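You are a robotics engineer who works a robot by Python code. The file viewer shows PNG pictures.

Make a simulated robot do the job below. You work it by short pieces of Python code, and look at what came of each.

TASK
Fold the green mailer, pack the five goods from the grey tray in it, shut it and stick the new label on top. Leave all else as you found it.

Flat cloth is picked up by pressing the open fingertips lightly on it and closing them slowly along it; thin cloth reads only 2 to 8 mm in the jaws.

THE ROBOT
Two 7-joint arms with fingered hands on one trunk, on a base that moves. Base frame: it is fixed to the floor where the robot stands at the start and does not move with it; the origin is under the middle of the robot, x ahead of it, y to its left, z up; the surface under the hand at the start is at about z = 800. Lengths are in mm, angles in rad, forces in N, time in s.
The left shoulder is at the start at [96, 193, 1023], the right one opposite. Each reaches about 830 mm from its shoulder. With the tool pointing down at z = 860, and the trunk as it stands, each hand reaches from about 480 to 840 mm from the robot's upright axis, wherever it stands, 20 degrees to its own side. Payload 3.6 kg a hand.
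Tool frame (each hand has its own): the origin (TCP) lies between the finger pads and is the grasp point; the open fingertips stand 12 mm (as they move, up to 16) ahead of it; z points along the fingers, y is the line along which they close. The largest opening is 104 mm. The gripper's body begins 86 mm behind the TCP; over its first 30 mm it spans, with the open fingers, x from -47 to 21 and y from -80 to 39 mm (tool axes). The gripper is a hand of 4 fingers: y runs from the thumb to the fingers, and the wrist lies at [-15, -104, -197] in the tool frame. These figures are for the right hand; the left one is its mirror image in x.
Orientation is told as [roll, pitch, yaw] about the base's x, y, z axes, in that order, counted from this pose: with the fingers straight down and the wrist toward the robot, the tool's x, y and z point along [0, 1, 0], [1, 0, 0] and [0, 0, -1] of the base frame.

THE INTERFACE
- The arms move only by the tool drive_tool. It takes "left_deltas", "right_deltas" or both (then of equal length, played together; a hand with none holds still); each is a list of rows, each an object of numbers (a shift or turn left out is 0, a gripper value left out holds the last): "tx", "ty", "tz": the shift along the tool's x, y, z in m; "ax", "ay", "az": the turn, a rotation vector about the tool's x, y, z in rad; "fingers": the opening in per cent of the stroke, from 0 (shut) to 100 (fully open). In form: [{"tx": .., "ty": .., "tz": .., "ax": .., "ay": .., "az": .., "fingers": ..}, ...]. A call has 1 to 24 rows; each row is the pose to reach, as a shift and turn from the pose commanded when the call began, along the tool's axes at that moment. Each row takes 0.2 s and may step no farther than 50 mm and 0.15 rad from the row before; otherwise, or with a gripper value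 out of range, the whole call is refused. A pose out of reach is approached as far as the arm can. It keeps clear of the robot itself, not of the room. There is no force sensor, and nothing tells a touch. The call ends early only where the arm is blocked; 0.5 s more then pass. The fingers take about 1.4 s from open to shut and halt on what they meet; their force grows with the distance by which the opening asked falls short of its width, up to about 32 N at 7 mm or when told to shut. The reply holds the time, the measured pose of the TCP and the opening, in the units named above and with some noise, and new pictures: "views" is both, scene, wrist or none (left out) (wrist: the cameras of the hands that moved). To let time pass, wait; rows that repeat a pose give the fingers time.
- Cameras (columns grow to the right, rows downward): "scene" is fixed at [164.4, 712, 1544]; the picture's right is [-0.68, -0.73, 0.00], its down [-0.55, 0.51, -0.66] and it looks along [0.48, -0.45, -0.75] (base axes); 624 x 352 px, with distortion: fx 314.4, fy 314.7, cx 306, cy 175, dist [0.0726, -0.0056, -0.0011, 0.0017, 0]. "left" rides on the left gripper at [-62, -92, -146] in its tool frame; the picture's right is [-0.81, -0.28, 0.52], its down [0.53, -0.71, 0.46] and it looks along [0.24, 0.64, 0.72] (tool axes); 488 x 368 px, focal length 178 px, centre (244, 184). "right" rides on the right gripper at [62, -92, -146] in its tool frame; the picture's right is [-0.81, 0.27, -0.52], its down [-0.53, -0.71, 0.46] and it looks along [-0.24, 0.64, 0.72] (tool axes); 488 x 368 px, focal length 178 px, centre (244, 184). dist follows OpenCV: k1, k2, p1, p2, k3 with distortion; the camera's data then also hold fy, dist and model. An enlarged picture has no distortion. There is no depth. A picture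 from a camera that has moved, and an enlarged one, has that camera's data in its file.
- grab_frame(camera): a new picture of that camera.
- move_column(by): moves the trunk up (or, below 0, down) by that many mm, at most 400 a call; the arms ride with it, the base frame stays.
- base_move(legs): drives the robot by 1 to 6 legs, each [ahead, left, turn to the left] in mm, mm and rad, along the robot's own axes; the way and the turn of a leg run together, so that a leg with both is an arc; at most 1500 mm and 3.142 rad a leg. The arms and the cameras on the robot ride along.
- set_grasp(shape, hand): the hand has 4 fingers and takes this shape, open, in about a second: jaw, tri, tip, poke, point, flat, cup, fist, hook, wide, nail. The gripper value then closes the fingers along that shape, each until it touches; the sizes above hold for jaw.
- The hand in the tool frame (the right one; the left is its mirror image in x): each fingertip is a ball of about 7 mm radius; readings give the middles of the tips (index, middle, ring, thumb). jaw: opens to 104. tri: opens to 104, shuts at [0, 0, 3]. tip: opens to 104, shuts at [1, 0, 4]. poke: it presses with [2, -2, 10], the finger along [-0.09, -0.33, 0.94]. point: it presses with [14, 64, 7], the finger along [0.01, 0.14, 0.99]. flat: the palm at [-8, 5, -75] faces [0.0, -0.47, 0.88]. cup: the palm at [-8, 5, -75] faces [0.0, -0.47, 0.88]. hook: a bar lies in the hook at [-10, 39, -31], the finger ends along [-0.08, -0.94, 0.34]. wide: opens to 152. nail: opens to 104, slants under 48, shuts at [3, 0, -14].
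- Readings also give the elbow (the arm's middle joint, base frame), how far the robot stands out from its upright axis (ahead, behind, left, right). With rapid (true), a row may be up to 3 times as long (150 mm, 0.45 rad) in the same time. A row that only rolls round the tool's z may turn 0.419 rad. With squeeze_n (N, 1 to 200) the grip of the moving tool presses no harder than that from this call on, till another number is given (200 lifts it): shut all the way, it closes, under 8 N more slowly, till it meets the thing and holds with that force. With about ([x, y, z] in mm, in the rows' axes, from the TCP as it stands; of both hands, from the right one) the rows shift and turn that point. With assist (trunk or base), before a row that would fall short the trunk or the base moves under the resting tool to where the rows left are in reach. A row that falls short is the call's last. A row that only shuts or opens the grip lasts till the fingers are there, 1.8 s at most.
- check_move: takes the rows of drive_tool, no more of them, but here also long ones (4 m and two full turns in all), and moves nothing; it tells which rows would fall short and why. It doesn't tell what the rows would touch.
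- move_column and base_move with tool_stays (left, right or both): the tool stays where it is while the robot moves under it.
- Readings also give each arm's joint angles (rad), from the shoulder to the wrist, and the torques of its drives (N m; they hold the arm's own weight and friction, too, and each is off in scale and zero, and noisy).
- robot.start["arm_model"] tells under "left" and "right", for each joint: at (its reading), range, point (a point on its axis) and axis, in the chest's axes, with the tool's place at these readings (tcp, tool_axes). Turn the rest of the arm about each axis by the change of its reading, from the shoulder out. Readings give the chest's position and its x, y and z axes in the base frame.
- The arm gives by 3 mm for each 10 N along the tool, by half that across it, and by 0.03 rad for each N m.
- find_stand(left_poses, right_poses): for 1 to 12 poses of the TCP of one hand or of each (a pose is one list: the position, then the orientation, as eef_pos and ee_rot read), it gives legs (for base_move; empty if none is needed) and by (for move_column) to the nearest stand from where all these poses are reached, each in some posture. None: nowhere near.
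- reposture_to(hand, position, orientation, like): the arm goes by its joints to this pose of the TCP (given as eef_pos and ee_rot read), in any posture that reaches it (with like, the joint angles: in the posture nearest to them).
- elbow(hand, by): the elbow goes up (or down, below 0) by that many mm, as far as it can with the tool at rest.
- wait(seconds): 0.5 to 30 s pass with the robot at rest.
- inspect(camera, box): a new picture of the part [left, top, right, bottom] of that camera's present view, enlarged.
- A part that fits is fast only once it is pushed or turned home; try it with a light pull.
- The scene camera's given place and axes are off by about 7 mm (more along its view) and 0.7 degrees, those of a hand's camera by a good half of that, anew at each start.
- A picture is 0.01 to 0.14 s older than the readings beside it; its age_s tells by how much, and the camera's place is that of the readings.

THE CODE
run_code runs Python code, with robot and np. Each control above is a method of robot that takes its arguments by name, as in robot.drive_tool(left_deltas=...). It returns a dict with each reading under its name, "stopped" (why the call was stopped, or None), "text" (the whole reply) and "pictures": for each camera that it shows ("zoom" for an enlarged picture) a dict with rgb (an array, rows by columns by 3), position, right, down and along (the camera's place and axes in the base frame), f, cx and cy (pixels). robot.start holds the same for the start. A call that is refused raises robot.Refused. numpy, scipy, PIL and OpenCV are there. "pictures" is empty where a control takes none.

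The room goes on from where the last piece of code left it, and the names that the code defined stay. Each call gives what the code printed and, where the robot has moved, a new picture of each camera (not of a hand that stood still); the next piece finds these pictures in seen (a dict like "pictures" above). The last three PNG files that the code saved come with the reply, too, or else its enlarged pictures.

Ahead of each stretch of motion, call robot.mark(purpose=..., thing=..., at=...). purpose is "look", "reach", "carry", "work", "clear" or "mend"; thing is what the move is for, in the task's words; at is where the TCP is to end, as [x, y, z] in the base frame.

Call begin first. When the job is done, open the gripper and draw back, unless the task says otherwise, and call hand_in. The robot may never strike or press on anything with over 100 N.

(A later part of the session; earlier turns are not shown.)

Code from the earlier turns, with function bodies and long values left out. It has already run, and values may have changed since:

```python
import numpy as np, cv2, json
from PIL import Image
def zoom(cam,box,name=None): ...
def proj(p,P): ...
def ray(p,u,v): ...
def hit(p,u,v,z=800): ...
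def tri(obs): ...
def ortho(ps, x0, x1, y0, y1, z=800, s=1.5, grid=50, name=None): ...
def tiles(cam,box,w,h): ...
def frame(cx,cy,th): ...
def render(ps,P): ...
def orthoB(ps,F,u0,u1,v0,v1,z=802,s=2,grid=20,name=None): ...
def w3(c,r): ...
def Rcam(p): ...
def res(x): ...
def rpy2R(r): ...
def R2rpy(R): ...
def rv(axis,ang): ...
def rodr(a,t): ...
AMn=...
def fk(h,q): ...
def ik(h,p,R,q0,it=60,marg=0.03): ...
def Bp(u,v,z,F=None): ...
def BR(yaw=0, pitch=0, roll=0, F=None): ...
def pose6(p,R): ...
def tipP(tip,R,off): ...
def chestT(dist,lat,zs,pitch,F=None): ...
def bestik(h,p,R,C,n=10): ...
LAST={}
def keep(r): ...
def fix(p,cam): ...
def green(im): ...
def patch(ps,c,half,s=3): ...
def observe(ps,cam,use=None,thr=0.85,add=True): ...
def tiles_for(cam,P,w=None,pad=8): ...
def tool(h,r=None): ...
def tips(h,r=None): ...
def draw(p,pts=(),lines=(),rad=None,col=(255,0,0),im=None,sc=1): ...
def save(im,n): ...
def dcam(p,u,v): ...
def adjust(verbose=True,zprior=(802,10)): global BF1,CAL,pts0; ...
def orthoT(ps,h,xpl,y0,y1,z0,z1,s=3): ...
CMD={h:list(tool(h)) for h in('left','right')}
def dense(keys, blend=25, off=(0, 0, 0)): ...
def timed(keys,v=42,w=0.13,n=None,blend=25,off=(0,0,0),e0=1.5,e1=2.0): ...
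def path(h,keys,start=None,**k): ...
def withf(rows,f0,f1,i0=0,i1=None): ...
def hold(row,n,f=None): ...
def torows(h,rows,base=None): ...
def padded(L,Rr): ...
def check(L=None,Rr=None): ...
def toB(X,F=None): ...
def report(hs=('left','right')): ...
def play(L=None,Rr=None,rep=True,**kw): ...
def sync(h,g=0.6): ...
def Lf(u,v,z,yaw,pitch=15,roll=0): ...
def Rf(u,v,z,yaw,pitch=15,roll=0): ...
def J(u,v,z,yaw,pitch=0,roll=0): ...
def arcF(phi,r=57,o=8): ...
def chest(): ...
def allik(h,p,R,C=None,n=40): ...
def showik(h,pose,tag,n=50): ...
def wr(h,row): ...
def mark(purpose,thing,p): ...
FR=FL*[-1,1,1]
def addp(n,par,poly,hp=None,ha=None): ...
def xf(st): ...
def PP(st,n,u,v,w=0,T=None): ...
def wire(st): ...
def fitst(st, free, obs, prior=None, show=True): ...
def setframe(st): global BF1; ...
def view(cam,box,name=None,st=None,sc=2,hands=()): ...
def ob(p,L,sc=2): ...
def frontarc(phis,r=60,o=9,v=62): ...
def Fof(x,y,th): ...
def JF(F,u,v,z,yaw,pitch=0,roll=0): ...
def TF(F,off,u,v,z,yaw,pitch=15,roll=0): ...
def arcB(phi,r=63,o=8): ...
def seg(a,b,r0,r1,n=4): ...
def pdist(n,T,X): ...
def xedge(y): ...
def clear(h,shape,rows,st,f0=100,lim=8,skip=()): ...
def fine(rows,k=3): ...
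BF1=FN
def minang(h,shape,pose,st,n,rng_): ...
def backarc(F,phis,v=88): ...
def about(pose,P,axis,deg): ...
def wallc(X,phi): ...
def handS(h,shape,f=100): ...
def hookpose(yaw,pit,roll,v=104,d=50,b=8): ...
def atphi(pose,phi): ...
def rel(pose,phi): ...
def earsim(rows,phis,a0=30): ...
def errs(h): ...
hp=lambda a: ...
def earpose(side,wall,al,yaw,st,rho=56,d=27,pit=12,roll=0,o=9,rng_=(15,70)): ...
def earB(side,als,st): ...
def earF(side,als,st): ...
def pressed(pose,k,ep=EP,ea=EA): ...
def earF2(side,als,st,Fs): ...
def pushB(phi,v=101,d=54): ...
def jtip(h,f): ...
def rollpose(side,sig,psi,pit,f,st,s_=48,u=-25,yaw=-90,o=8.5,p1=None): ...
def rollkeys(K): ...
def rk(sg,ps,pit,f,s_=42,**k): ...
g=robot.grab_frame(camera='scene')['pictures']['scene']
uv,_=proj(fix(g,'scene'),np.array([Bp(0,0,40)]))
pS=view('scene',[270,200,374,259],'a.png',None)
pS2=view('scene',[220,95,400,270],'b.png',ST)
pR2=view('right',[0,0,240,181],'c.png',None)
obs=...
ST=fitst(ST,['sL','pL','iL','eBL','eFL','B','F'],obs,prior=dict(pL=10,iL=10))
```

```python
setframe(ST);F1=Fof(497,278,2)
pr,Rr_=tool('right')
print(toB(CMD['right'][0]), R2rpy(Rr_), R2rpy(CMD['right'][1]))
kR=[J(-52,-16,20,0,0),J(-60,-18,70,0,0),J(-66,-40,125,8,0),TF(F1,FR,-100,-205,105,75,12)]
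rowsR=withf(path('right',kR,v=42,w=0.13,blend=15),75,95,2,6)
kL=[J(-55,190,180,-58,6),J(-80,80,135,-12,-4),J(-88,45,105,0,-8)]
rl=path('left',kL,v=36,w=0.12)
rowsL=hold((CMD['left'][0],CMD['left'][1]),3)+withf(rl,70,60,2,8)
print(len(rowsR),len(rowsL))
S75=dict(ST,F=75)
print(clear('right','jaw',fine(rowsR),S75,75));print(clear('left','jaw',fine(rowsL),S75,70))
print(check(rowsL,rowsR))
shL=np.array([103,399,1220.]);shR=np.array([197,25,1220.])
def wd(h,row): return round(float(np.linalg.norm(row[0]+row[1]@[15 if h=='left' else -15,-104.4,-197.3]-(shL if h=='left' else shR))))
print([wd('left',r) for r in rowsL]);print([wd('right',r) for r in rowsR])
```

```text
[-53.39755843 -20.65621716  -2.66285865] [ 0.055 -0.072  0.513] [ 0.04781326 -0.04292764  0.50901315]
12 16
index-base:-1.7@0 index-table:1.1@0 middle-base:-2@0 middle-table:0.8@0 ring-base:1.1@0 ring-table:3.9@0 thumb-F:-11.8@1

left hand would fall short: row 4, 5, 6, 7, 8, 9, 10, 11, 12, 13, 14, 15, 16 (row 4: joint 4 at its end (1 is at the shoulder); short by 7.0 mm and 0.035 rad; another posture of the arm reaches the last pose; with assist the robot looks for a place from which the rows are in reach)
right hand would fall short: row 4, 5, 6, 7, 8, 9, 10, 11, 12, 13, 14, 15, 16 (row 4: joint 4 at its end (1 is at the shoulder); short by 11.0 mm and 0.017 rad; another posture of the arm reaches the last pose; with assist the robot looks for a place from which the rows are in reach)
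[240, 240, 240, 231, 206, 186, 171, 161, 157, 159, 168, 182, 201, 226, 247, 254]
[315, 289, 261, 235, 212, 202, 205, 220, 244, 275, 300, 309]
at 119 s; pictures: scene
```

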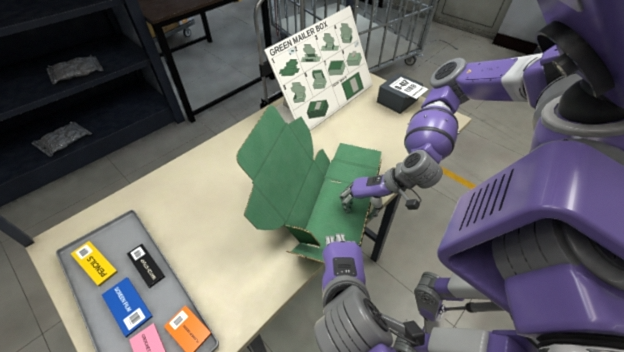

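```python
kR=[J(-52,-16,20,0,0),J(-56,-22,72,0,-6),J(-52,-70,112,10,-14),J(-55,-165,118,28,-8),TF(F1,FR,-95,-200,100,78,10)]
rowsR=withf(path('right',kR,v=42,w=0.13,blend=15),75,95,2,6)
kL=[J(-30,200,172,-62,-2),J(-30,130,150,-38,-18),J(-62,70,118,-12,-17),J(-88,45,98,0,-10)]
rl=path('left',kL,v=36,w=0.12)
rowsL=hold((CMD['left'][0],CMD['left'][1]),3)+withf(rl,70,60,2,8)
print(len(rowsR),len(rowsL))
print(clear('right','jaw',fine(rowsR)[9:],S75,95));print(clear('left','jaw',fine(rowsL),S75,70))
print(check(rowsL,rowsR))
print([wd('left',r) for r in rowsL]);print([wd('right',r) for r in rowsR])
```

```text
13 18


left hand would fall short: row 4, 5, 6, 7, 8, 9, 10, 11, 12, 13, 14, 15, 16, 17, 18 (row 4: joint 4 at its end (1 is at the shoulder); short by 4.0 mm and 0.017 rad; another posture of the arm reaches the last pose; with assist the robot looks for a place from which the rows are in reach)
[240, 240, 240, 236, 226, 223, 222, 223, 229, 239, 249, 250, 250, 253, 256, 255, 258, 259]
[315, 296, 286, 289, 287, 289, 292, 276, 271, 275, 290, 306, 312]
at 119 s; pictures: scene
```

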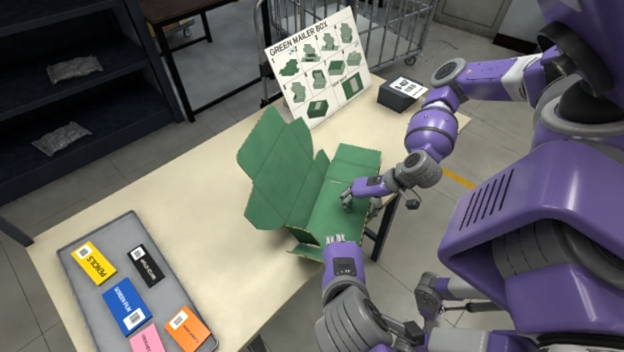

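```python
kL=[J(-15,205,168,-70,-2),J(-12,130,142,-45,-20),J(-55,72,114,-16,-19),J(-88,45,98,0,-11)]
rl=path('left',kL,v=40,w=0.13)
rowsL=hold((CMD['left'][0],CMD['left'][1]),2)+withf(rl,70,60,2,8)
print(len(rowsR),len(rowsL))
print(clear('left','jaw',fine(rowsL),S75,70,lim=15))
print(check(rowsL,rowsR))
print([wd('left',r) for r in rowsL])
def handgap(L,Rr,shL_='jaw',shR_='jaw',fL_=70,fR_=75):
    L,Rr=padded(L,Rr);out=[]
    for a,b in zip(L,Rr):
        fL_=a[2] if a[2] is not None else fL_;fR_=b[2] if b[2] is not None else fR_
        A=handS('left',shL_,fL_);B=handS('right',shR_,fR_)
        XA=np.vstack([a[0]+c@a[1].T for c,r in A.values()]);rA=np.concatenate([r for c,r in A.values()])
        XB=np.vstack([b[0]+c@b[1].T for c,r in B.values()]);rB=np.concatenate([r for c,r in B.values()])
        out.append(int((np.linalg.norm(XA[:,None]-XB[None],axis=2)-rA[:,None]-rB[None]).min()))
    return out
print(handgap(rowsL,rowsR))
```

```text
13 16

left hand would fall short: row 14, 15, 16 (row 14: joint 1, 2 at its end (1 is at the shoulder); short by 14.0 mm and 0.087 rad; another posture of the arm reaches the last pose; with assist the robot looks for a place from which the rows are in reach)
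[240, 240, 239, 244, 251, 250, 256, 268, 277, 272, 269, 268, 265, 260, 260, 261]
[155, 150, 165, 189, 214, 228, 239, 245, 258, 274, 288, 289, 273, 249, 231, 225]
at 119 s; pictures: scene
```

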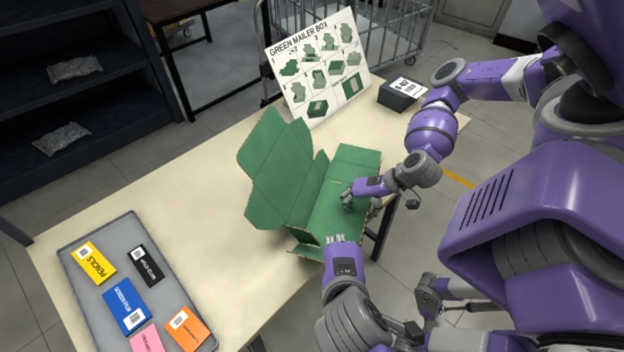

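```python
print(AMn['left']['rng'].round(2).tolist())
def famik(h,pose,n=60,C=None):
    o=allik(h,*pose,n=n,C=C)
    o=sorted(o,key=lambda a:(np.sign(a[1][5]),a[2][2]))
    last=None
    for a in o:
        if last is None or np.abs(a[1]-last).max()>0.45: print('   %.2f'%a[0],a[1].round(2),a[2].round());last=a[1]
for tag,pose in (('now',tool('left')),('mid',kL[1]),('hover',kL[-1]),('pinch0',J(-78,45,45,0,-8)),('pinch1',JF(F1,-78,45,45,0,-8))):
    print(tag);famik('left',pose)
```

```text
[[-1.15, 2.97], [-0.4, 2.57], [-2.57, 2.57], [0.03, 2.51], [-2.86, 2.86], [-2.01, 2.01], [-3.0, 3.0]]
now
mid
   0.03 [ 0.88  0.62 -0.52  2.37  0.86 -1.98  0.48] [-99. 387. 197.]
   0.14 [ 1.26  0.91 -0.98  2.37  1.05 -1.63  0.72] [-58. 440. 291.]
   0.14 [ 1.8   1.   -1.6   2.37  1.15 -1.32  0.88] [-34. 451. 384.]
   0.14 [-0.69  2.31  0.8   2.37  1.21 -0.9   1.07] [-21. 415. 504.]
   0.03 [ 0.88  0.62 -0.52  2.37 -2.28  1.98 -2.66] [-99. 387. 197.]
   0.14 [ 1.87  1.   -1.68  2.37 -1.98  1.29 -2.24] [-32. 450. 395.]
   0.14 [ 2.44  0.84 -2.33  2.37 -1.93  0.91 -2.07] [-22. 417. 501.]
   0.03 [-0.46  2.54  0.51  2.37 -1.95  0.62 -1.91] [-26. 365. 570.]
hover
   0.03 [ 0.22 -0.23 -0.63  2.45 -0.69 -1.98  0.39] [-333.  181.  120.]
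   0.03 [ 1.5   0.47 -1.63  2.45  0.69 -1.98  2.1 ] [ -2. 305. 281.]
   0.03 [ 0.22 -0.23 -0.63  2.45  2.46  1.98 -2.75] [-333.  181.  120.]
   0.03 [ 1.5   0.47 -1.63  2.45 -2.46  1.98 -1.04] [ -2. 305. 282.]
   0.06 [ 2.34  0.09 -2.32  2.45 -2.15  1.25 -0.42] [ 13. 191. 510.]
pinch0
   0.17 [ 0.22 -0.01 -0.68  2.35 -0.53 -1.83  0.66] [-319.  247.  108.]
   0.17 [ 2.03  0.19 -2.31  2.35  0.77 -1.47  2.63] [ 31. 216. 414.]
   0.03 [ 0.45  0.22 -0.87  2.35  2.83  1.97 -2.15] [-237.  297.  111.]
   0.03 [-0.02 -0.37 -0.5   2.35  2.41  1.55 -2.85] [-403.  161.  148.]
   0.03 [ 1.17  0.5  -1.53  2.35 -2.83  1.97 -1.3 ] [-55. 329. 211.]
pinch1
   0.20 [ 0.33  0.05 -0.52  2.31 -0.14 -1.73  0.25] [-279.  261.  105.]
   0.06 [ 0.15 -0.35 -0.31  2.31 -0.36 -1.61 -0.2 ] [-354.  161.  131.]
   0.20 [ 0.61  0.41 -0.83  2.31  0.11 -1.74  0.73] [-177.  339.  134.]
   0.03 [ 0.14 -0.37 -0.3   2.31 -0.37 -1.6  -0.23] [-357.  154.  134.]
   0.20 [ 0.68  0.46 -0.9   2.31  0.16 -1.72  0.83] [-157.  349.  145.]
   0.20 [ 1.25  0.65 -1.49  2.31  0.4  -1.57  1.36] [-45. 370. 244.]
   0.20 [ 1.9   0.51 -2.16  2.31  0.54 -1.29  1.89] [ 26. 314. 379.]
   0.15 [ 1.37  0.66 -1.62  2.31 -2.71  1.53 -1.69] [-27. 366. 266.]
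   0.19 [ 2.1   0.36 -2.37  2.31 -2.59  1.16 -1.02] [ 33. 270. 433.]
at 119 s; pictures: none, as the robot has not moved
```

```python
C0=chest();C80=(C0[0]+[0,0,80],C0[1]);print(C0)
S1=dict(ST,x=497,y=278,th=2.,F=90)
BF0=BF1;BF1=F1
poses=[('left','now',tool('left')),('left','hover',kL[-1]),('left','pinch0',JF(BF0,-78,45,45,0,-8)),('left','pinch1',JF(F1,-78,45,45,0,-8)),
 ('right','earF0',earF2('R',[0],S1,[90])[0]),('right','earF165',earF2('R',[165],S1,[90])[0]),('right','earB0',earB('R',[0],S1)[0]),('right','earB165',earB('R',[165],S1)[0]),('right','H',Rf(0,-85,70,90,28))]
BF1=BF0
for h,tag,pose in poses:
    print(h,tag);famik(h,pose,n=30,C=C80)
```

```text
(array([ 133.3,  206.5, 1226.7]), array([[ 0.88905906, -0.2486295 ,  0.38439219],
       [ 0.22816681,  0.96859866,  0.09877525],
       [-0.3968802 , -0.0001115 ,  0.91787041]]))
left now
   0.03 [ 0.16  0.04  0.73  2.38  1.21 -1.98 -1.06] [-324.  304.  192.]
   0.13 [-0.25  0.61  0.51  2.38  1.46 -1.26 -0.89] [-359.  477.  288.]
   0.13 [-0.55  0.99  0.52  2.38  1.59 -0.8  -0.86] [-324.  549.  387.]
   0.03 [ 1.97 -0.17  2.25  2.38 -1.21 -1.98  2.93] [ 14. 151. 476.]
   0.03 [-1.12  1.29  0.85  2.38  1.78 -0.41 -0.94] [-265.  571.  477.]
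   0.07 [ 0.63  1.8  -1.09  2.38  2.79 -0.11 -1.86] [-198.  558.  546.]
   0.04 [ 0.02  1.97 -0.63  2.38 -1.97 -0.25  2.97] [-145.  528.  587.]
   0.13 [ 0.06  0.16  0.66  2.38 -1.86  1.82  2.14] [-341.  345.  204.]
   0.13 [-0.31  0.7   0.5   2.38 -1.66  1.16  2.27] [-355.  496.  308.]
   0.03 [ 1.97 -0.17  2.25  2.38  1.93  1.98 -0.21] [ 14. 151. 476.]
   0.03 [-1.12  1.29  0.85  2.38 -1.36  0.41  2.2 ] [-265.  571.  477.]
   0.13 [ 1.13  1.77 -1.53  2.38 -1.01  0.19  1.91] [-222.  566.  525.]
   0.13 [ 0.5   1.82 -0.98  2.38  0.01  0.1   0.93] [-191.  555.  553.]
   0.13 [ 0.22  1.88 -0.77  2.38  0.81  0.15  0.16] [-169.  544.  570.]
left hover
   0.13 [ 0.36  0.19 -0.81  2.29 -0.32 -1.88  0.96] [-266.  296.  188.]
   0.19 [ 0.04 -0.21 -0.53  2.29 -0.62 -1.63  0.46] [-382.  204.  208.]
   0.06 [ 0.86  0.47 -1.29  2.29  0.12 -1.94  1.58] [-119.  339.  242.]
   0.19 [ 1.35  0.49 -1.76  2.29  0.43 -1.82  2.04] [-27. 320. 324.]
   0.03 [ 0.37  0.2  -0.82  2.29  2.83  1.89 -2.17] [-263.  298.  188.]
   0.19 [ 0.04 -0.21 -0.53  2.29  2.52  1.63 -2.68] [-381.  204.  208.]
left pinch0
   0.37 [ 0.23  0.16 -0.74  2.14 -0.42 -1.61  0.92] [-305.  298.  189.]
   0.04 [-0.09 -0.36 -0.37  2.14 -0.66 -1.26  0.36] [-420.  171.  233.]
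   0.37 [ 1.57  0.36 -2.15  2.14  0.45 -1.59  2.34] [  3. 276. 365.]
   0.08 [ 1.42  0.44 -1.98  2.14 -2.79  1.66 -0.96] [-18. 303. 333.]
left pinch1
   0.40 [ 0.23  0.1  -0.51  2.11 -0.15 -1.42  0.29] [-304.  284.  187.]
   0.04 [ 0.06 -0.36 -0.2   2.11 -0.3  -1.3  -0.24] [-379.  165.  217.]
   0.40 [ 0.67  0.53 -1.05  2.11  0.09 -1.44  0.94] [-161.  369.  230.]
   0.36 [ 1.69  0.48 -2.2   2.11  0.35 -1.22  1.89] [ 13. 309. 399.]
right earF0
   0.03 [ 0.1  -0.37  0.97  1.97  0.86 -1.8  -1.87] [-426.   -8.  208.]
   0.54 [-0.35  0.23  0.35  1.97  1.31 -1.07 -1.5 ] [-579. -146.  261.]
   0.03 [ 1.39 -0.14  2.48  1.97 -0.66 -1.96  2.97] [-131. -152.  308.]
   0.54 [-0.44  0.86 -0.09  1.97  1.67 -0.4  -1.42] [-567. -307.  342.]
   0.03 [-0.14  1.25 -0.67  1.97 -2.48 -0.1   2.97] [-490. -384.  387.]
   0.54 [ 0.53  1.35 -1.46  1.97 -1.78 -0.3   2.39] [-438. -406.  403.]
   0.43 [-0.26  0.03  0.5   1.97 -1.94  1.3   1.56] [-549.  -93.  238.]
   0.54 [-0.35  1.1  -0.35  1.97 -0.99  0.15  1.39] [-526. -357.  371.]
   0.54 [-0.24  1.19 -0.52  1.97 -0.1   0.08  0.55] [-505. -374.  381.]
   0.54 [-0.16  1.23 -0.63  1.97  0.53  0.1  -0.04] [-493. -382.  386.]
   0.54 [ 0.09  1.31 -0.96  1.97  1.15  0.18 -0.6 ] [-467. -395.  395.]
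   0.34 [ 1.19  1.3  -2.23  1.97  1.52  0.47 -0.81] [-392. -414.  412.]
right earF165
   0.48 [ 0.55  0.44 -0.22  1.4   1.32 -1.53 -1.68] [-344. -255.  221.]
   0.82 [ 0.72  0.73 -0.73  1.4   1.7  -1.19 -1.66] [-333. -325.  271.]
   0.72 [ 1.1   0.88 -1.4   1.4   2.14 -0.88 -1.79] [-292. -365.  332.]
   0.03 [ 1.59  0.81 -2.18  1.4   2.83 -0.66 -2.19] [-227. -368.  394.]
   0.17 [ 0.54  0.13  0.18  1.4  -2.22  1.83  1.31] [-322. -176.  196.]
   0.64 [ 0.6   0.59 -0.45  1.4  -1.64  1.36  1.49] [-343. -291.  243.]
   0.94 [ 0.84  0.8  -0.95  1.4  -1.29  1.07  1.45] [-321. -343.  293.]
   1.05 [ 1.18  0.88 -1.51  1.4  -0.92  0.84  1.31] [-284. -368.  342.]
   0.07 [ 1.61 -0.33  2.23  1.4   1.95  1.64  0.05] [ -89. -107.  374.]
   0.18 [ 1.69  0.74 -2.38  1.4  -0.05  0.64  0.77] [-206. -361.  410.]
right earB0
right earB165
   0.47 [ 0.14  0.07  0.16  1.84  0.85 -1.11 -1.11] [-436. -125.  191.]
   0.67 [ 0.21  0.66 -0.39  1.84  0.95 -0.59 -0.57] [-445. -285.  246.]
   0.67 [ 0.9   1.03 -1.42  1.84 -0.03 -0.23  0.91] [-354. -382.  338.]
   0.67 [ 1.14  1.03 -1.74  1.84 -0.47 -0.26  1.46] [-325. -389.  359.]
   0.54 [ 0.13  0.13  0.1   1.84 -2.27  1.06  2.09] [-443. -143.  194.]
   0.03 [ 0.31 -0.37  0.59  1.84 -2.54  1.45  1.64] [-356.  -18.  201.]
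   0.66 [ 0.13  0.38 -0.11  1.84 -2.2   0.85  2.29] [-455. -211.  211.]
   0.03 [ 0.59  0.97 -1.01  1.84 -2.58  0.28 -2.97] [-390. -362.  308.]
   0.03 [ 1.04  1.04 -1.61  1.84  2.83  0.24 -1.89] [-336. -387.  350.]
   0.47 [ 1.39  0.99 -2.06  1.84  2.39  0.35 -1.28] [-291. -391.  380.]
right H
   0.29 [ 0.4   0.13  0.42  1.41  1.23 -1.72 -1.77] [-366. -171.  191.]
   0.90 [ 0.37  0.7  -0.31  1.41  1.94 -1.11 -1.78] [-408. -305.  253.]
   0.45 [ 0.6   0.94 -0.85  1.41  2.41 -0.85 -1.99] [-381. -359.  304.]
   0.03 [ 1.4   0.98 -2.11  1.41 -2.83 -0.75 -2.67] [-289. -390.  381.]
   0.49 [ 0.34  0.31  0.19  1.41 -1.68  1.52  1.42] [-393. -215.  203.]
   1.00 [ 0.43  0.79 -0.48  1.41 -1.04  1.01  1.3 ] [-402. -327.  271.]
   1.11 [ 0.8   1.01 -1.19  1.41 -0.46  0.77  0.98] [-360. -376.  328.]
   0.03 [1.63 0.   2.54 1.41 1.94 1.75 0.  ] [-105. -202.  371.]
   0.03 [ 1.63  0.85 -2.54  1.41  0.72  0.85  0.22] [-242. -380.  403.]
at 119 s; pictures: none, as the robot has not moved
```

```python
def short(t): return t if t.strip() else 'ok'
for tag,k in (('a',[J(-15,205,168,-70,-2),J(-12,130,142,-50,-10),JF(F1,-88,45,98,0,-8),JF(F1,-78,45,45,0,-8)]),
              ('b',[J(-15,205,168,-70,0),J(-12,130,142,-45,-10),J(-55,72,112,-25,-8),J(-85,45,92,-10,-4),J(-78,45,45,0,-4)]),
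              ('c',[J(-15,205,168,-70,0),J(-12,130,142,-45,-10),J(-55,85,112,-25,-8),J(-85,65,92,-10,-8),J(-78,65,45,0,-8)])):
    rl=path('left',k,v=40,w=0.13);print(tag,[wd('left',r) for r in rl]);print(short(check(rl)))
```

```text
a [239, 243, 249, 245, 248, 249, 248, 253, 272, 291, 297]
every row is in reach
b [240, 246, 246, 241, 242, 245, 238, 235, 236, 241, 257, 278, 286]
left hand would fall short: row 8, 9, 10, 11, 12, 13 (row 8: joint 4 at its end (1 is at the shoulder); short by 20.0 mm and 0.087 rad; the last pose is in reach with the trunk moved by -50.0 mm; with assist the robot looks for a place from which the rows are in reach)
c [240, 246, 246, 241, 242, 245, 236, 230, 230, 234, 248, 268, 275]
left hand would fall short: row 8, 9, 10, 11, 12, 13 (row 8: joint 4 at its end (1 is at the shoulder); short by 27.0 mm and 0.122 rad; another posture of the arm reaches the last pose; with assist the robot looks for a place from which the rows are in reach)
at 119 s; pictures: scene
```

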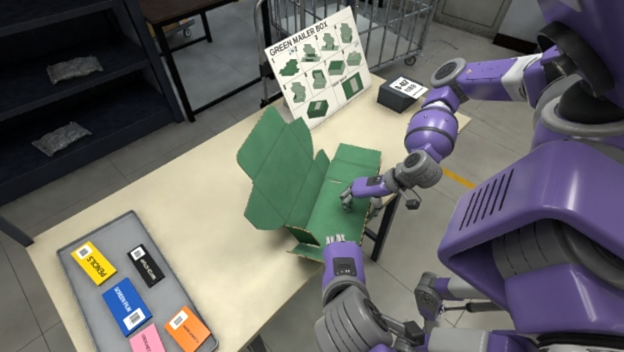

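```python
r1=[J(-52,-16,13,0,0)+(55,),J(-54,-16,22,0,-1)+(48,),J(-61,-16,31,0,-3)+(34,),J(-68,-16,38,0,-5)+(20,),J(-74,-16,42,0,-7)+(8,),J(-77,-16,43,0,-8)+(0,),J(-77,-16,43,0,-8)+(0,)]
Fo=Fof(497,278,2)
pe=JF(F1,-77,-16,44,0,-8)
r2=path('right',[(pe[0],BR(-9,-8,0,F1))],start=r1[-1],w=0.09)+[(pe[0],BR(-9,-8,0,F1),None),(pe[0],BR(-4,-8,0,F1),None),(pe[0],BR(0,-8,0,F1),None)]
t=check(None,r1+r2);print(t,len(r2))
assert 'short' not in t
mark('reach','green mailer front wall',r1[-1][0]);play(None,r1,squeeze_n=200,rep=False);print(LAST['right_finger_gap'])
mark('carry','green mailer',pe[0]);play(None,r2)
pS2=view('scene',[220,95,400,270],'a.png',dict(ST,x=497,y=278,th=2))
```

```text
every row is in reach 12
13.2
right tcpB [-69.7 -17.1  43.9] err [ 0.1 -1.4 -0.1] [ 0.001 -0.003 -0.004] gap 0.0 tips [[5.9, 0.6, 3.1], [-11.0, -1.6, 1.8], [-26.8, -4.4, -1.1], [0.4, -11.8, 1.9]]
   tipsB [[-66.9, -11.9, 40.8], [-76.4, -26.0, 42.3], [-85.7, -39.0, 45.6], [-80.2, -11.3, 43.6]]
   q [1.365, 0.461, -1.662, 2.257, 0.443, -1.847, 1.934] tau [15.55, 0.3, 7.76, 3.01, -0.27, 0.17, -0.06] elbowB [-175. -282.  252.]
t 123.7 chest [132.0, 207.6, 1229.5]
at 124 s; pictures: scene, right, a.png
```

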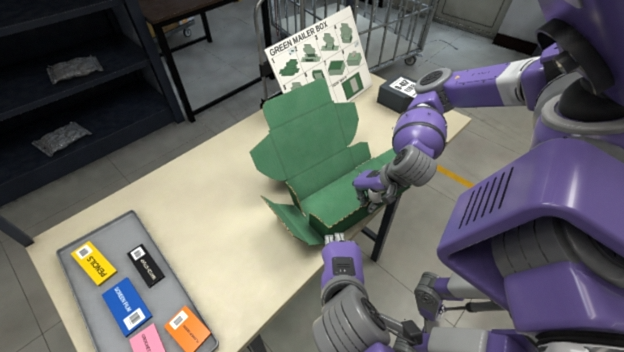

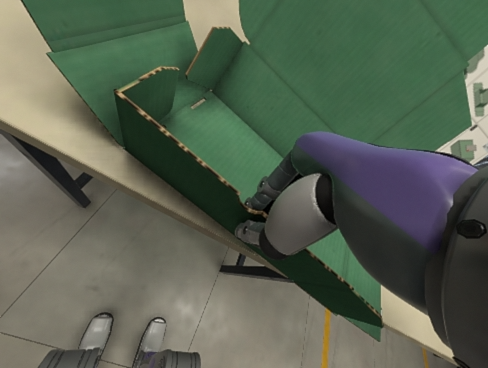

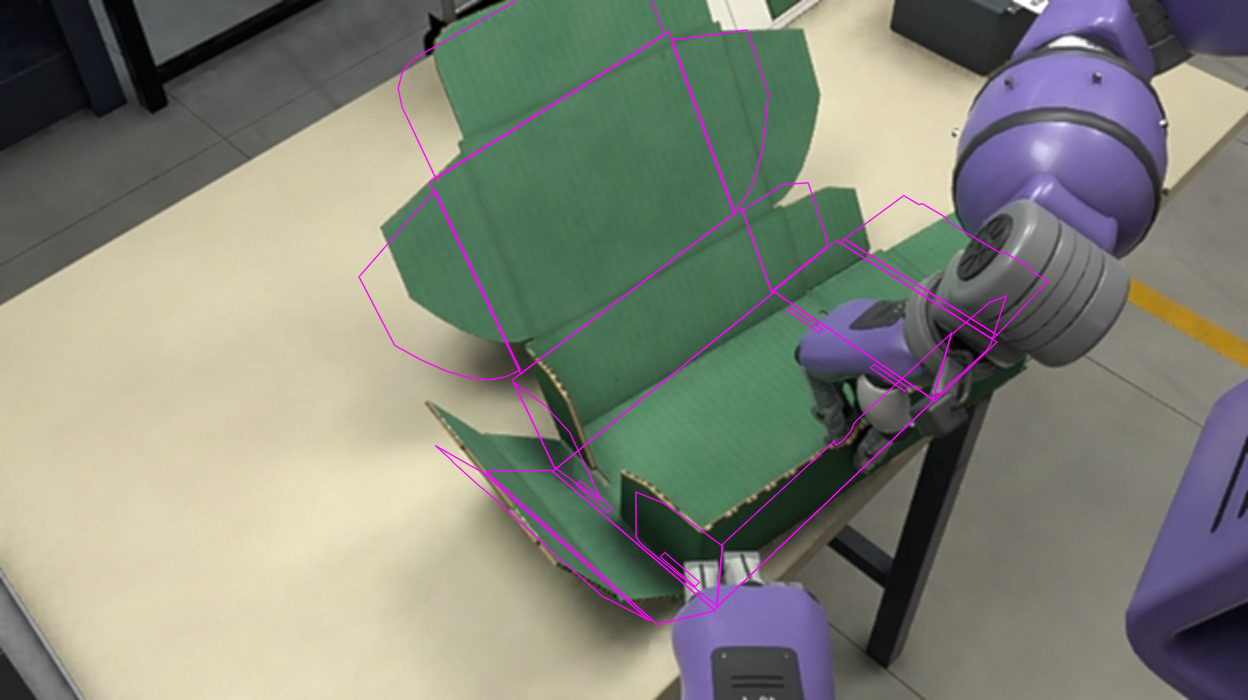

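```python
obs=ob(pS2,[(527,345,'B',154,117.5),(706,529,'F',-154,117.5),(381,231,'fL',272.3,178),(410,297,'fL',220.4,178),(803,29,'fR',272.3,-178),(820,93,'fR',220.4,-178),(855,188,'eBR',136.3,-189.2),(870,248,'eBR',82.5,-189.2),(427,403,'iL',70.3,281),(623,471,'eFL',-136.3,189.2)])
ST=fitst(dict(ST,x=497,y=278,th=-8),['x','y','th','B','F','sL','fL','eFL'],obs,prior=dict(fL=5,eFL=5))
setframe(ST)
pR=view('right',None,'b.png',ST);pL=view('left',None,'c.png',ST)
pS2=view('scene',[220,95,400,270],'a.png',ST)
```

```text
{'x': 495.7, 'y': 269.2, 'th': -6.4, 'B': 59.9, 'F': 88.9, 'sL': 44.0, 'fL': -9.3, 'eFL': 85.0} res [1.  2.  2.  1.  1.  0.2 0.8 0.5 0.5 1.1]
at 124 s; pictures: b.png, c.png, a.png
```

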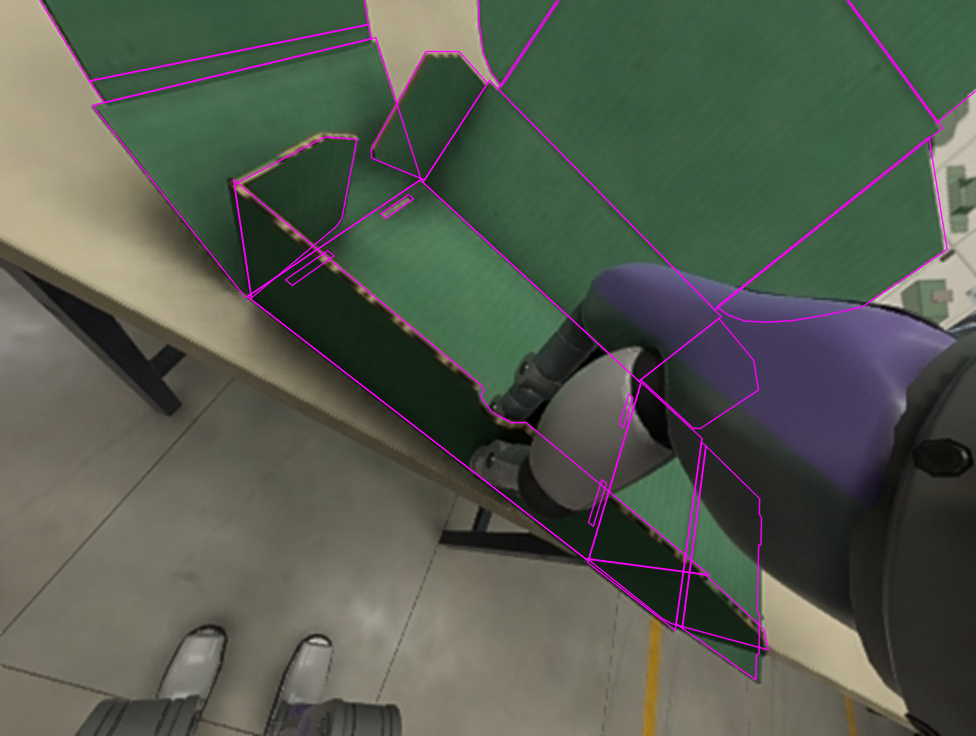

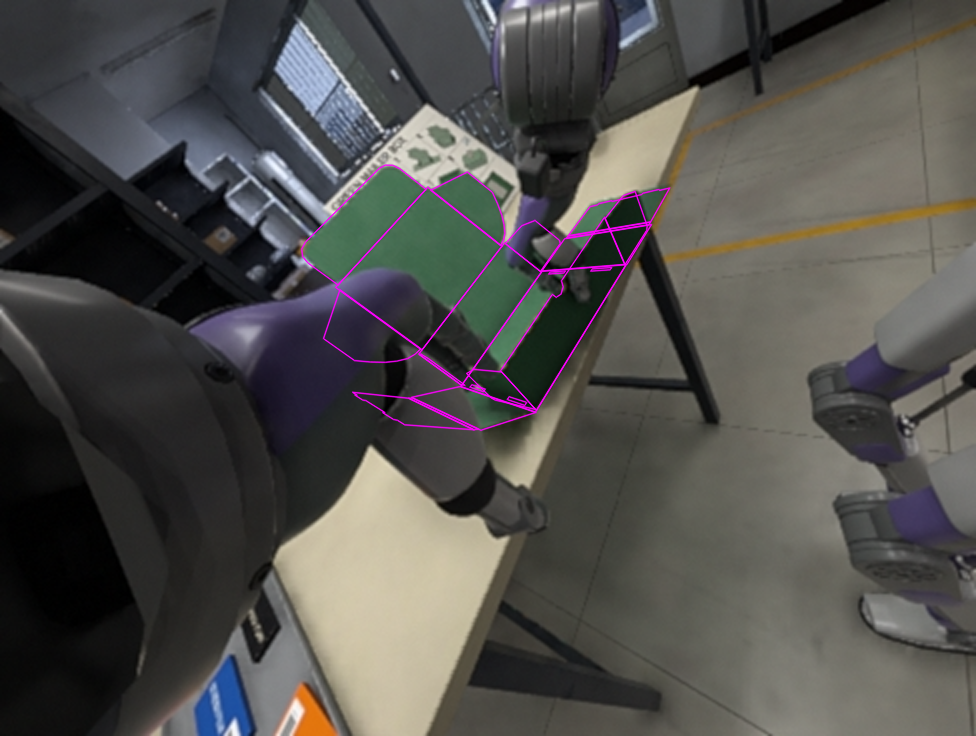

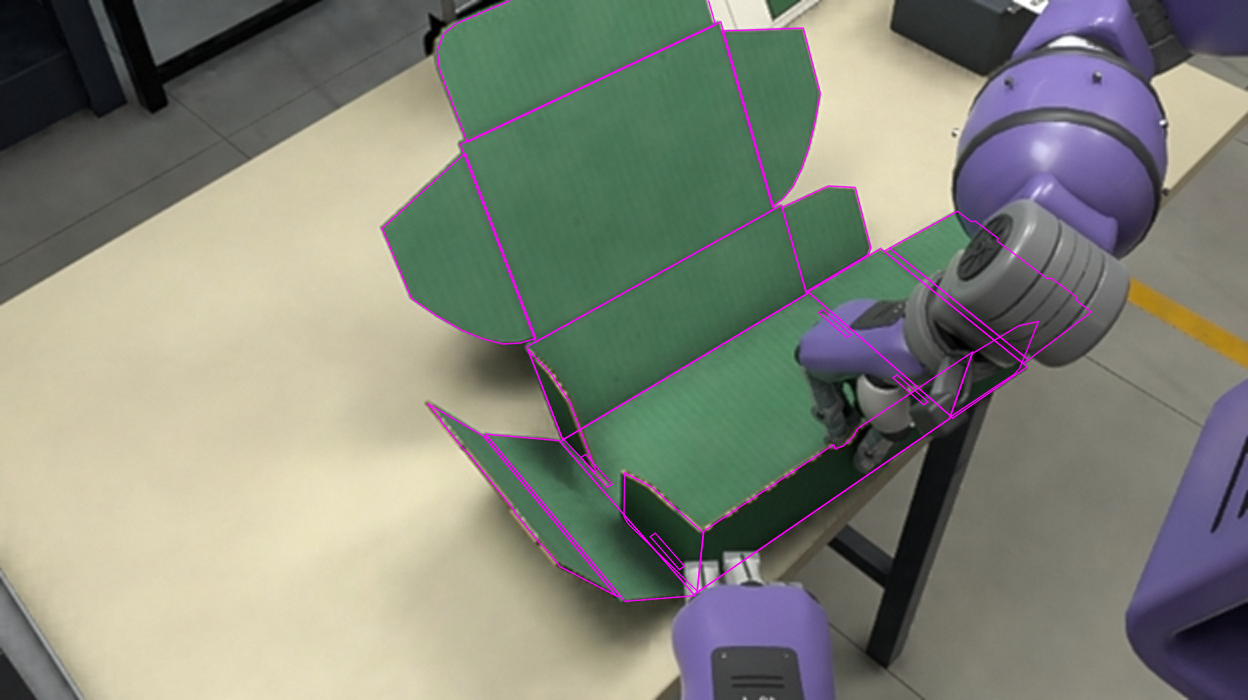

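```python
print(toB(CMD['right'][0]),toB(CMD['left'][0]))
S75=dict(ST,F=75)
uR,vR,_=toB(CMD['right'][0])
r0=[J(uR-2,vR,45,7,-8)+(20,),J(uR-5,vR,47,5,-8)+(40,),J(uR-8,vR-8,50,3,-7)+(60,)]
preF=Rf(-122,-182,42,72,12)
kR=[J(-84,-120,52,4,-4),J(-92,-235,48,22,0),preF]
rowsR=r0+withf(path('right',kR,start=r0[-1],v=44,w=0.14,blend=20,e0=0),65,80,0,3)
kL=[JF(BF0,-15,205,168,-70,-2),JF(BF0,-12,130,142,-52,-10),J(-90,48,100,0,-8),J(-84,45,45,0,-8)]
rl=path('left',kL,v=36,w=0.12,blend=15)
rowsL=hold((CMD['left'][0],CMD['left'][1]),2)+withf(rl,70,60,2,8)
cl=[J(-82,45,45,0,-8)+(40,),J(-79,45,45,0,-8)+(20,),J(-76,45,45,0,-8)+(0,),J(-76,45,45,0,-8)+(0,)]
print(len(rowsR),len(rowsL))
print('R',clear('right','jaw',fine(rowsR[2:]),S75,60,lim=12));print('Rflat',clear('right','flat',[preF+(None,)],S75,lim=20));print('L',clear('left','jaw',fine(rowsL),S75,70,lim=12))
print(check(rowsL+cl,rowsR))
print([wd('left',r) for r in rowsL]);print([wd('right',r) for r in rowsR]);print(handgap(rowsL,rowsR))
```

```text
[-73.52862366 -18.09670531  44.        ] [-217.57453766  197.03635819  170.7       ]
16 13
R thumb-F:10.2@0
Rflat ring-eFR:6.8@0
L thumb-F:11.1@36
left hand would fall short: row 12, 13, 14, 15, 16, 17 (row 12: joint 1, 2 at its end (1 is at the shoulder); short by 19.0 mm and 0.0 rad; the last pose is in reach with the trunk moved by 50.0 mm; with assist the robot looks for a place from which the rows are in reach)
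right hand would fall short: row 6, 7, 8, 9, 10, 11, 12, 13, 14, 15, 16, 17 (row 6: joint 4 at its end (1 is at the shoulder); short by 42.0 mm and 0.087 rad; another posture of the arm reaches the last pose; with assist the robot looks for a place from which the rows are in reach)
[240, 240, 239, 243, 251, 247, 249, 253, 252, 258, 275, 291, 296]
[310, 310, 302, 270, 241, 215, 198, 195, 203, 215, 229, 244, 260, 277, 289, 293]
[105, 102, 103, 140, 181, 220, 241, 255, 246, 235, 227, 219, 223, 232, 239, 242]
at 124 s; pictures: scene
```

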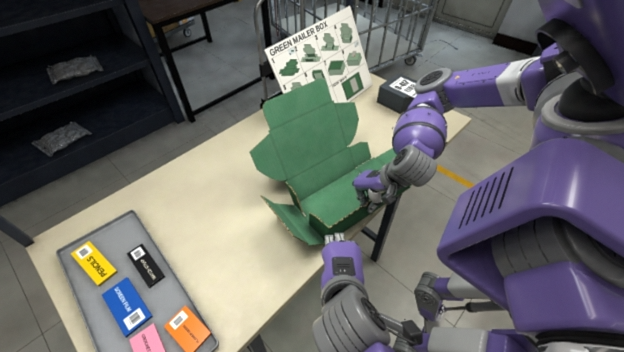

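```python
mark('reach','green mailer front wall',cl[-1][0])
r=keep(robot.move_column(by=75,tool_stays='both'));print(r['text'][:400]);report()
shL[2]+=75;shR[2]+=75
for h in('left','right'):
    C=chest();print(h,C[0]+C[1]@fk(h,LAST[h+'_joint angles'])[2][1])
print(check(rowsL+cl,rowsR))
```

```text
time: 125.5
left_eef_pos: [303.2, 489.9, 969.0]
left_ee_rot: [-0.007, -0.216, -0.762]
left_finger_gap: 75.4
left_shape: jaw
left_fingertips: [[-5.9, 43.5, 4.6], [10.7, 43.3, 4.0], [27.5, 43.2, 0.8], [-0.7, -44.1, 2.4]]
left_joint angles: [-0.836, 1.365, 0.436, 2.267, 1.745, -0.48, -0.845]
left_joint torques: [3.04, 4.92, 5.69, 1.34, 0.34, 0.57, -0.01]
left_elbow: [-44.3, 680.8, 1255.1]
right_eef_p
left tcpB [-215.8  198.   169. ] err [ 1.9  0.8 -1.7] [-0.004  0.001  0.001] gap 75.4 tips [[-5.9, 43.5, 4.6], [10.7, 43.3, 4.0], [27.5, 43.2, 0.8], [-0.7, -44.1, 2.4]]
   tipsB [[-184.8, 167.0, 173.9], [-175.0, 180.4, 174.3], [-165.4, 194.2, 177.3], [-250.1, 223.3, 157.2]]
   q [-0.836, 1.365, 0.436, 2.267, 1.745, -0.48, -0.845] tau [3.04, 4.92, 5.69, 1.34, 0.34, 0.57, -0.01] elbowB [-582.  349.  455.]
right tcpB [-75.  -17.5  42.7] err [-1.4  0.8 -1.3] [-0.001  0.    -0.005] gap 0.0 tips [[5.9, 0.6, 3.1], [-11.0, -1.6, 1.8], [-26.5, -2.7, -1.5], [0.4, -11.8, 1.9]]
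   tipsB [[-75.7, -11.6, 39.5], [-75.3, -28.6, 41.2], [-73.7, -44.1, 44.6], [-86.9, -18.8, 42.5]]
   q [1.138, 0.431, -1.798, 1.941, 0.387, -1.536, 1.93] tau [17.47, 0.38, 7.8, 2.78, -0.45, 0.0, -0.03] elbowB [ -47. -301.  331.]
t 125.5 chest [89.3, 195.8, 1306.5]
left [  60.49039193  387.24992979 1303.08080888]
right [ 156.28376278   14.15118943 1303.08750212]
left hand would fall short: row 9, 10, 11, 12, 13, 14, 15, 16, 17 (row 9: joint 1, 2 at its end (1 is at the shoulder); short by 6.0 mm and 0.017 rad; the last pose is in reach with the trunk moved by -50.0 mm; with assist the robot looks for a place from which the rows are in reach)
at 126 s; pictures: scene
```

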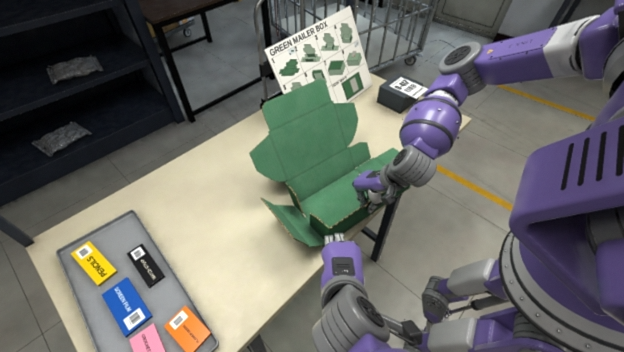

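```python
shL=np.array([60,387,1303.]);shR=np.array([156,14,1303.])
r=keep(robot.elbow(hand='left',by=-160));report(['left'])
CMD['left']=list(tool('left'))
rl=path('left',kL,v=36,w=0.12,blend=15)
rowsL=hold((CMD['left'][0],CMD['left'][1]),2)+withf(rl,70,60,2,8)
print(check(rowsL+cl,rowsR))
```

```text
left tcpB [-215.7  198.2  169.1] err [ 2.   0.9 -1.6] [-0.004  0.001  0.   ] gap 75.4 tips [[-5.9, 43.5, 4.6], [10.7, 43.3, 4.0], [27.5, 43.2, 0.8], [-0.7, -44.1, 2.4]]
   tipsB [[-184.7, 167.1, 174.0], [-174.9, 180.4, 174.4], [-165.3, 194.3, 177.4], [-250.0, 223.4, 157.3]]
   q [-0.332, 0.74, 0.353, 2.264, 1.445, -1.182, -0.824] tau [2.24, 7.4, 4.78, 2.85, 0.74, 0.7, 0.01] elbowB [-603.  242.  295.]
t 127.2 chest [89.2, 196.1, 1306.2]
every row is in reach
at 127 s; pictures: scene
```

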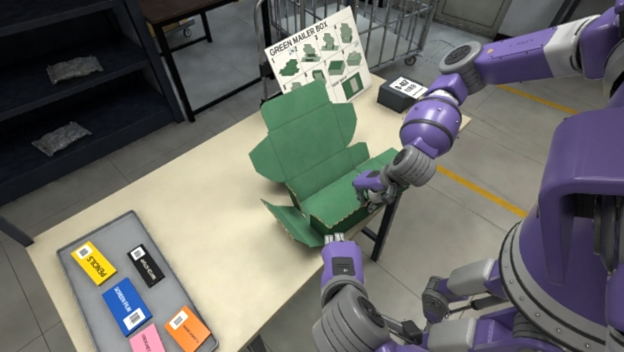

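```python
CMD['right']=list(tool('right'))
cl=[J(-82,45,45,0,-8)+(40,),J(-78,45,45,0,-8)+(20,),J(-74,45,45,0,-8)+(0,),J(-74,45,45,0,-8)+(0,),J(-74,45,45,0,-8)+(0,)]
mark('reach','green mailer front wall',cl[-1][0])
play(rowsL+cl,rowsR)
uB,vB=BF1[1],BF1[2]
EPL=3.6*uB-2*vB+np.array([0,0,14.5]);EAL=-0.073*vB
HL=J(-74,45,45,0,-8)
mark('work','green mailer, hold it down',HL[0])
play([pressed(HL,k,EPL,EAL)+(0,) for k in(0.25,0.5,0.7)])
keep(robot.set_grasp(shape='flat',hand='right'))
pS2=view('scene',[220,95,400,270],'a.png',ST)
pL=view('left',None,'b.png',ST);pR=view('right',None,'c.png',ST)
```

```text
left tcpB [-74.4  44.7  45.9] err [-0.4 -0.3  0.9] [-0.001  0.     0.   ] gap 0.0 tips [[-7.0, 5.5, 3.5], [11.1, 2.2, 2.7], [26.3, 5.7, 1.2], [-0.7, -2.2, 1.2]]
   tipsB [[-69.4, 37.7, 41.7], [-72.6, 55.8, 42.9], [-68.9, 71.0, 43.9], [-76.7, 44.0, 45.0]]
   q [0.279, 0.284, -0.653, 1.946, 0.127, -1.377, 0.365] tau [6.17, -2.19, 2.42, 4.16, -0.03, 0.54, -0.08] elbowB [-418.  155.  203.]
right tcpB [-161.1 -273.4    2.1] err [ 2.1 -0.1  0.1] [-0.003  0.004  0.006] gap 85.2 tips [[6.2, 49.3, 3.8], [-11.1, 48.3, 3.9], [-27.4, 49.1, 1.0], [-0.5, -49.5, 2.7]]
   tipsB [[-152.1, -224.8, 8.4], [-135.9, -231.0, 8.1], [-120.3, -235.7, 11.1], [-175.2, -319.2, -10.6]]
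   q [0.89, 1.354, -2.157, 2.012, -1.616, -0.447, 2.313] tau [4.65, 6.42, 2.25, 2.62, -0.25, -0.14, 0.0] elbowB [-161. -555.  426.]
t 131.9 chest [88.3, 195.9, 1306.9]
left tcpB [-77.   44.6  36.6] err [-0.7 -1.8  1.8] [-0.004 -0.001 -0.003] gap 0.0 tips [[-6.8, 3.8, 4.0], [12.3, 0.1, 1.9], [27.4, -1.5, -3.2], [1.6, 3.3, -0.4]]
   tipsB [[-74.0, 37.8, 32.0], [-77.2, 56.9, 34.7], [-77.8, 72.0, 39.9], [-73.7, 46.2, 36.4]]
   q [0.293, 0.274, -0.653, 1.901, 0.148, -1.393, 0.354] tau [7.53, -1.93, 1.89, 3.89, -0.15, 0.51, -0.11] elbowB [-410.  153.  204.]
t 133.1 chest [88.4, 195.9, 1306.9]
at 136 s; pictures: scene, right, left, a.png, b.png, c.png
```

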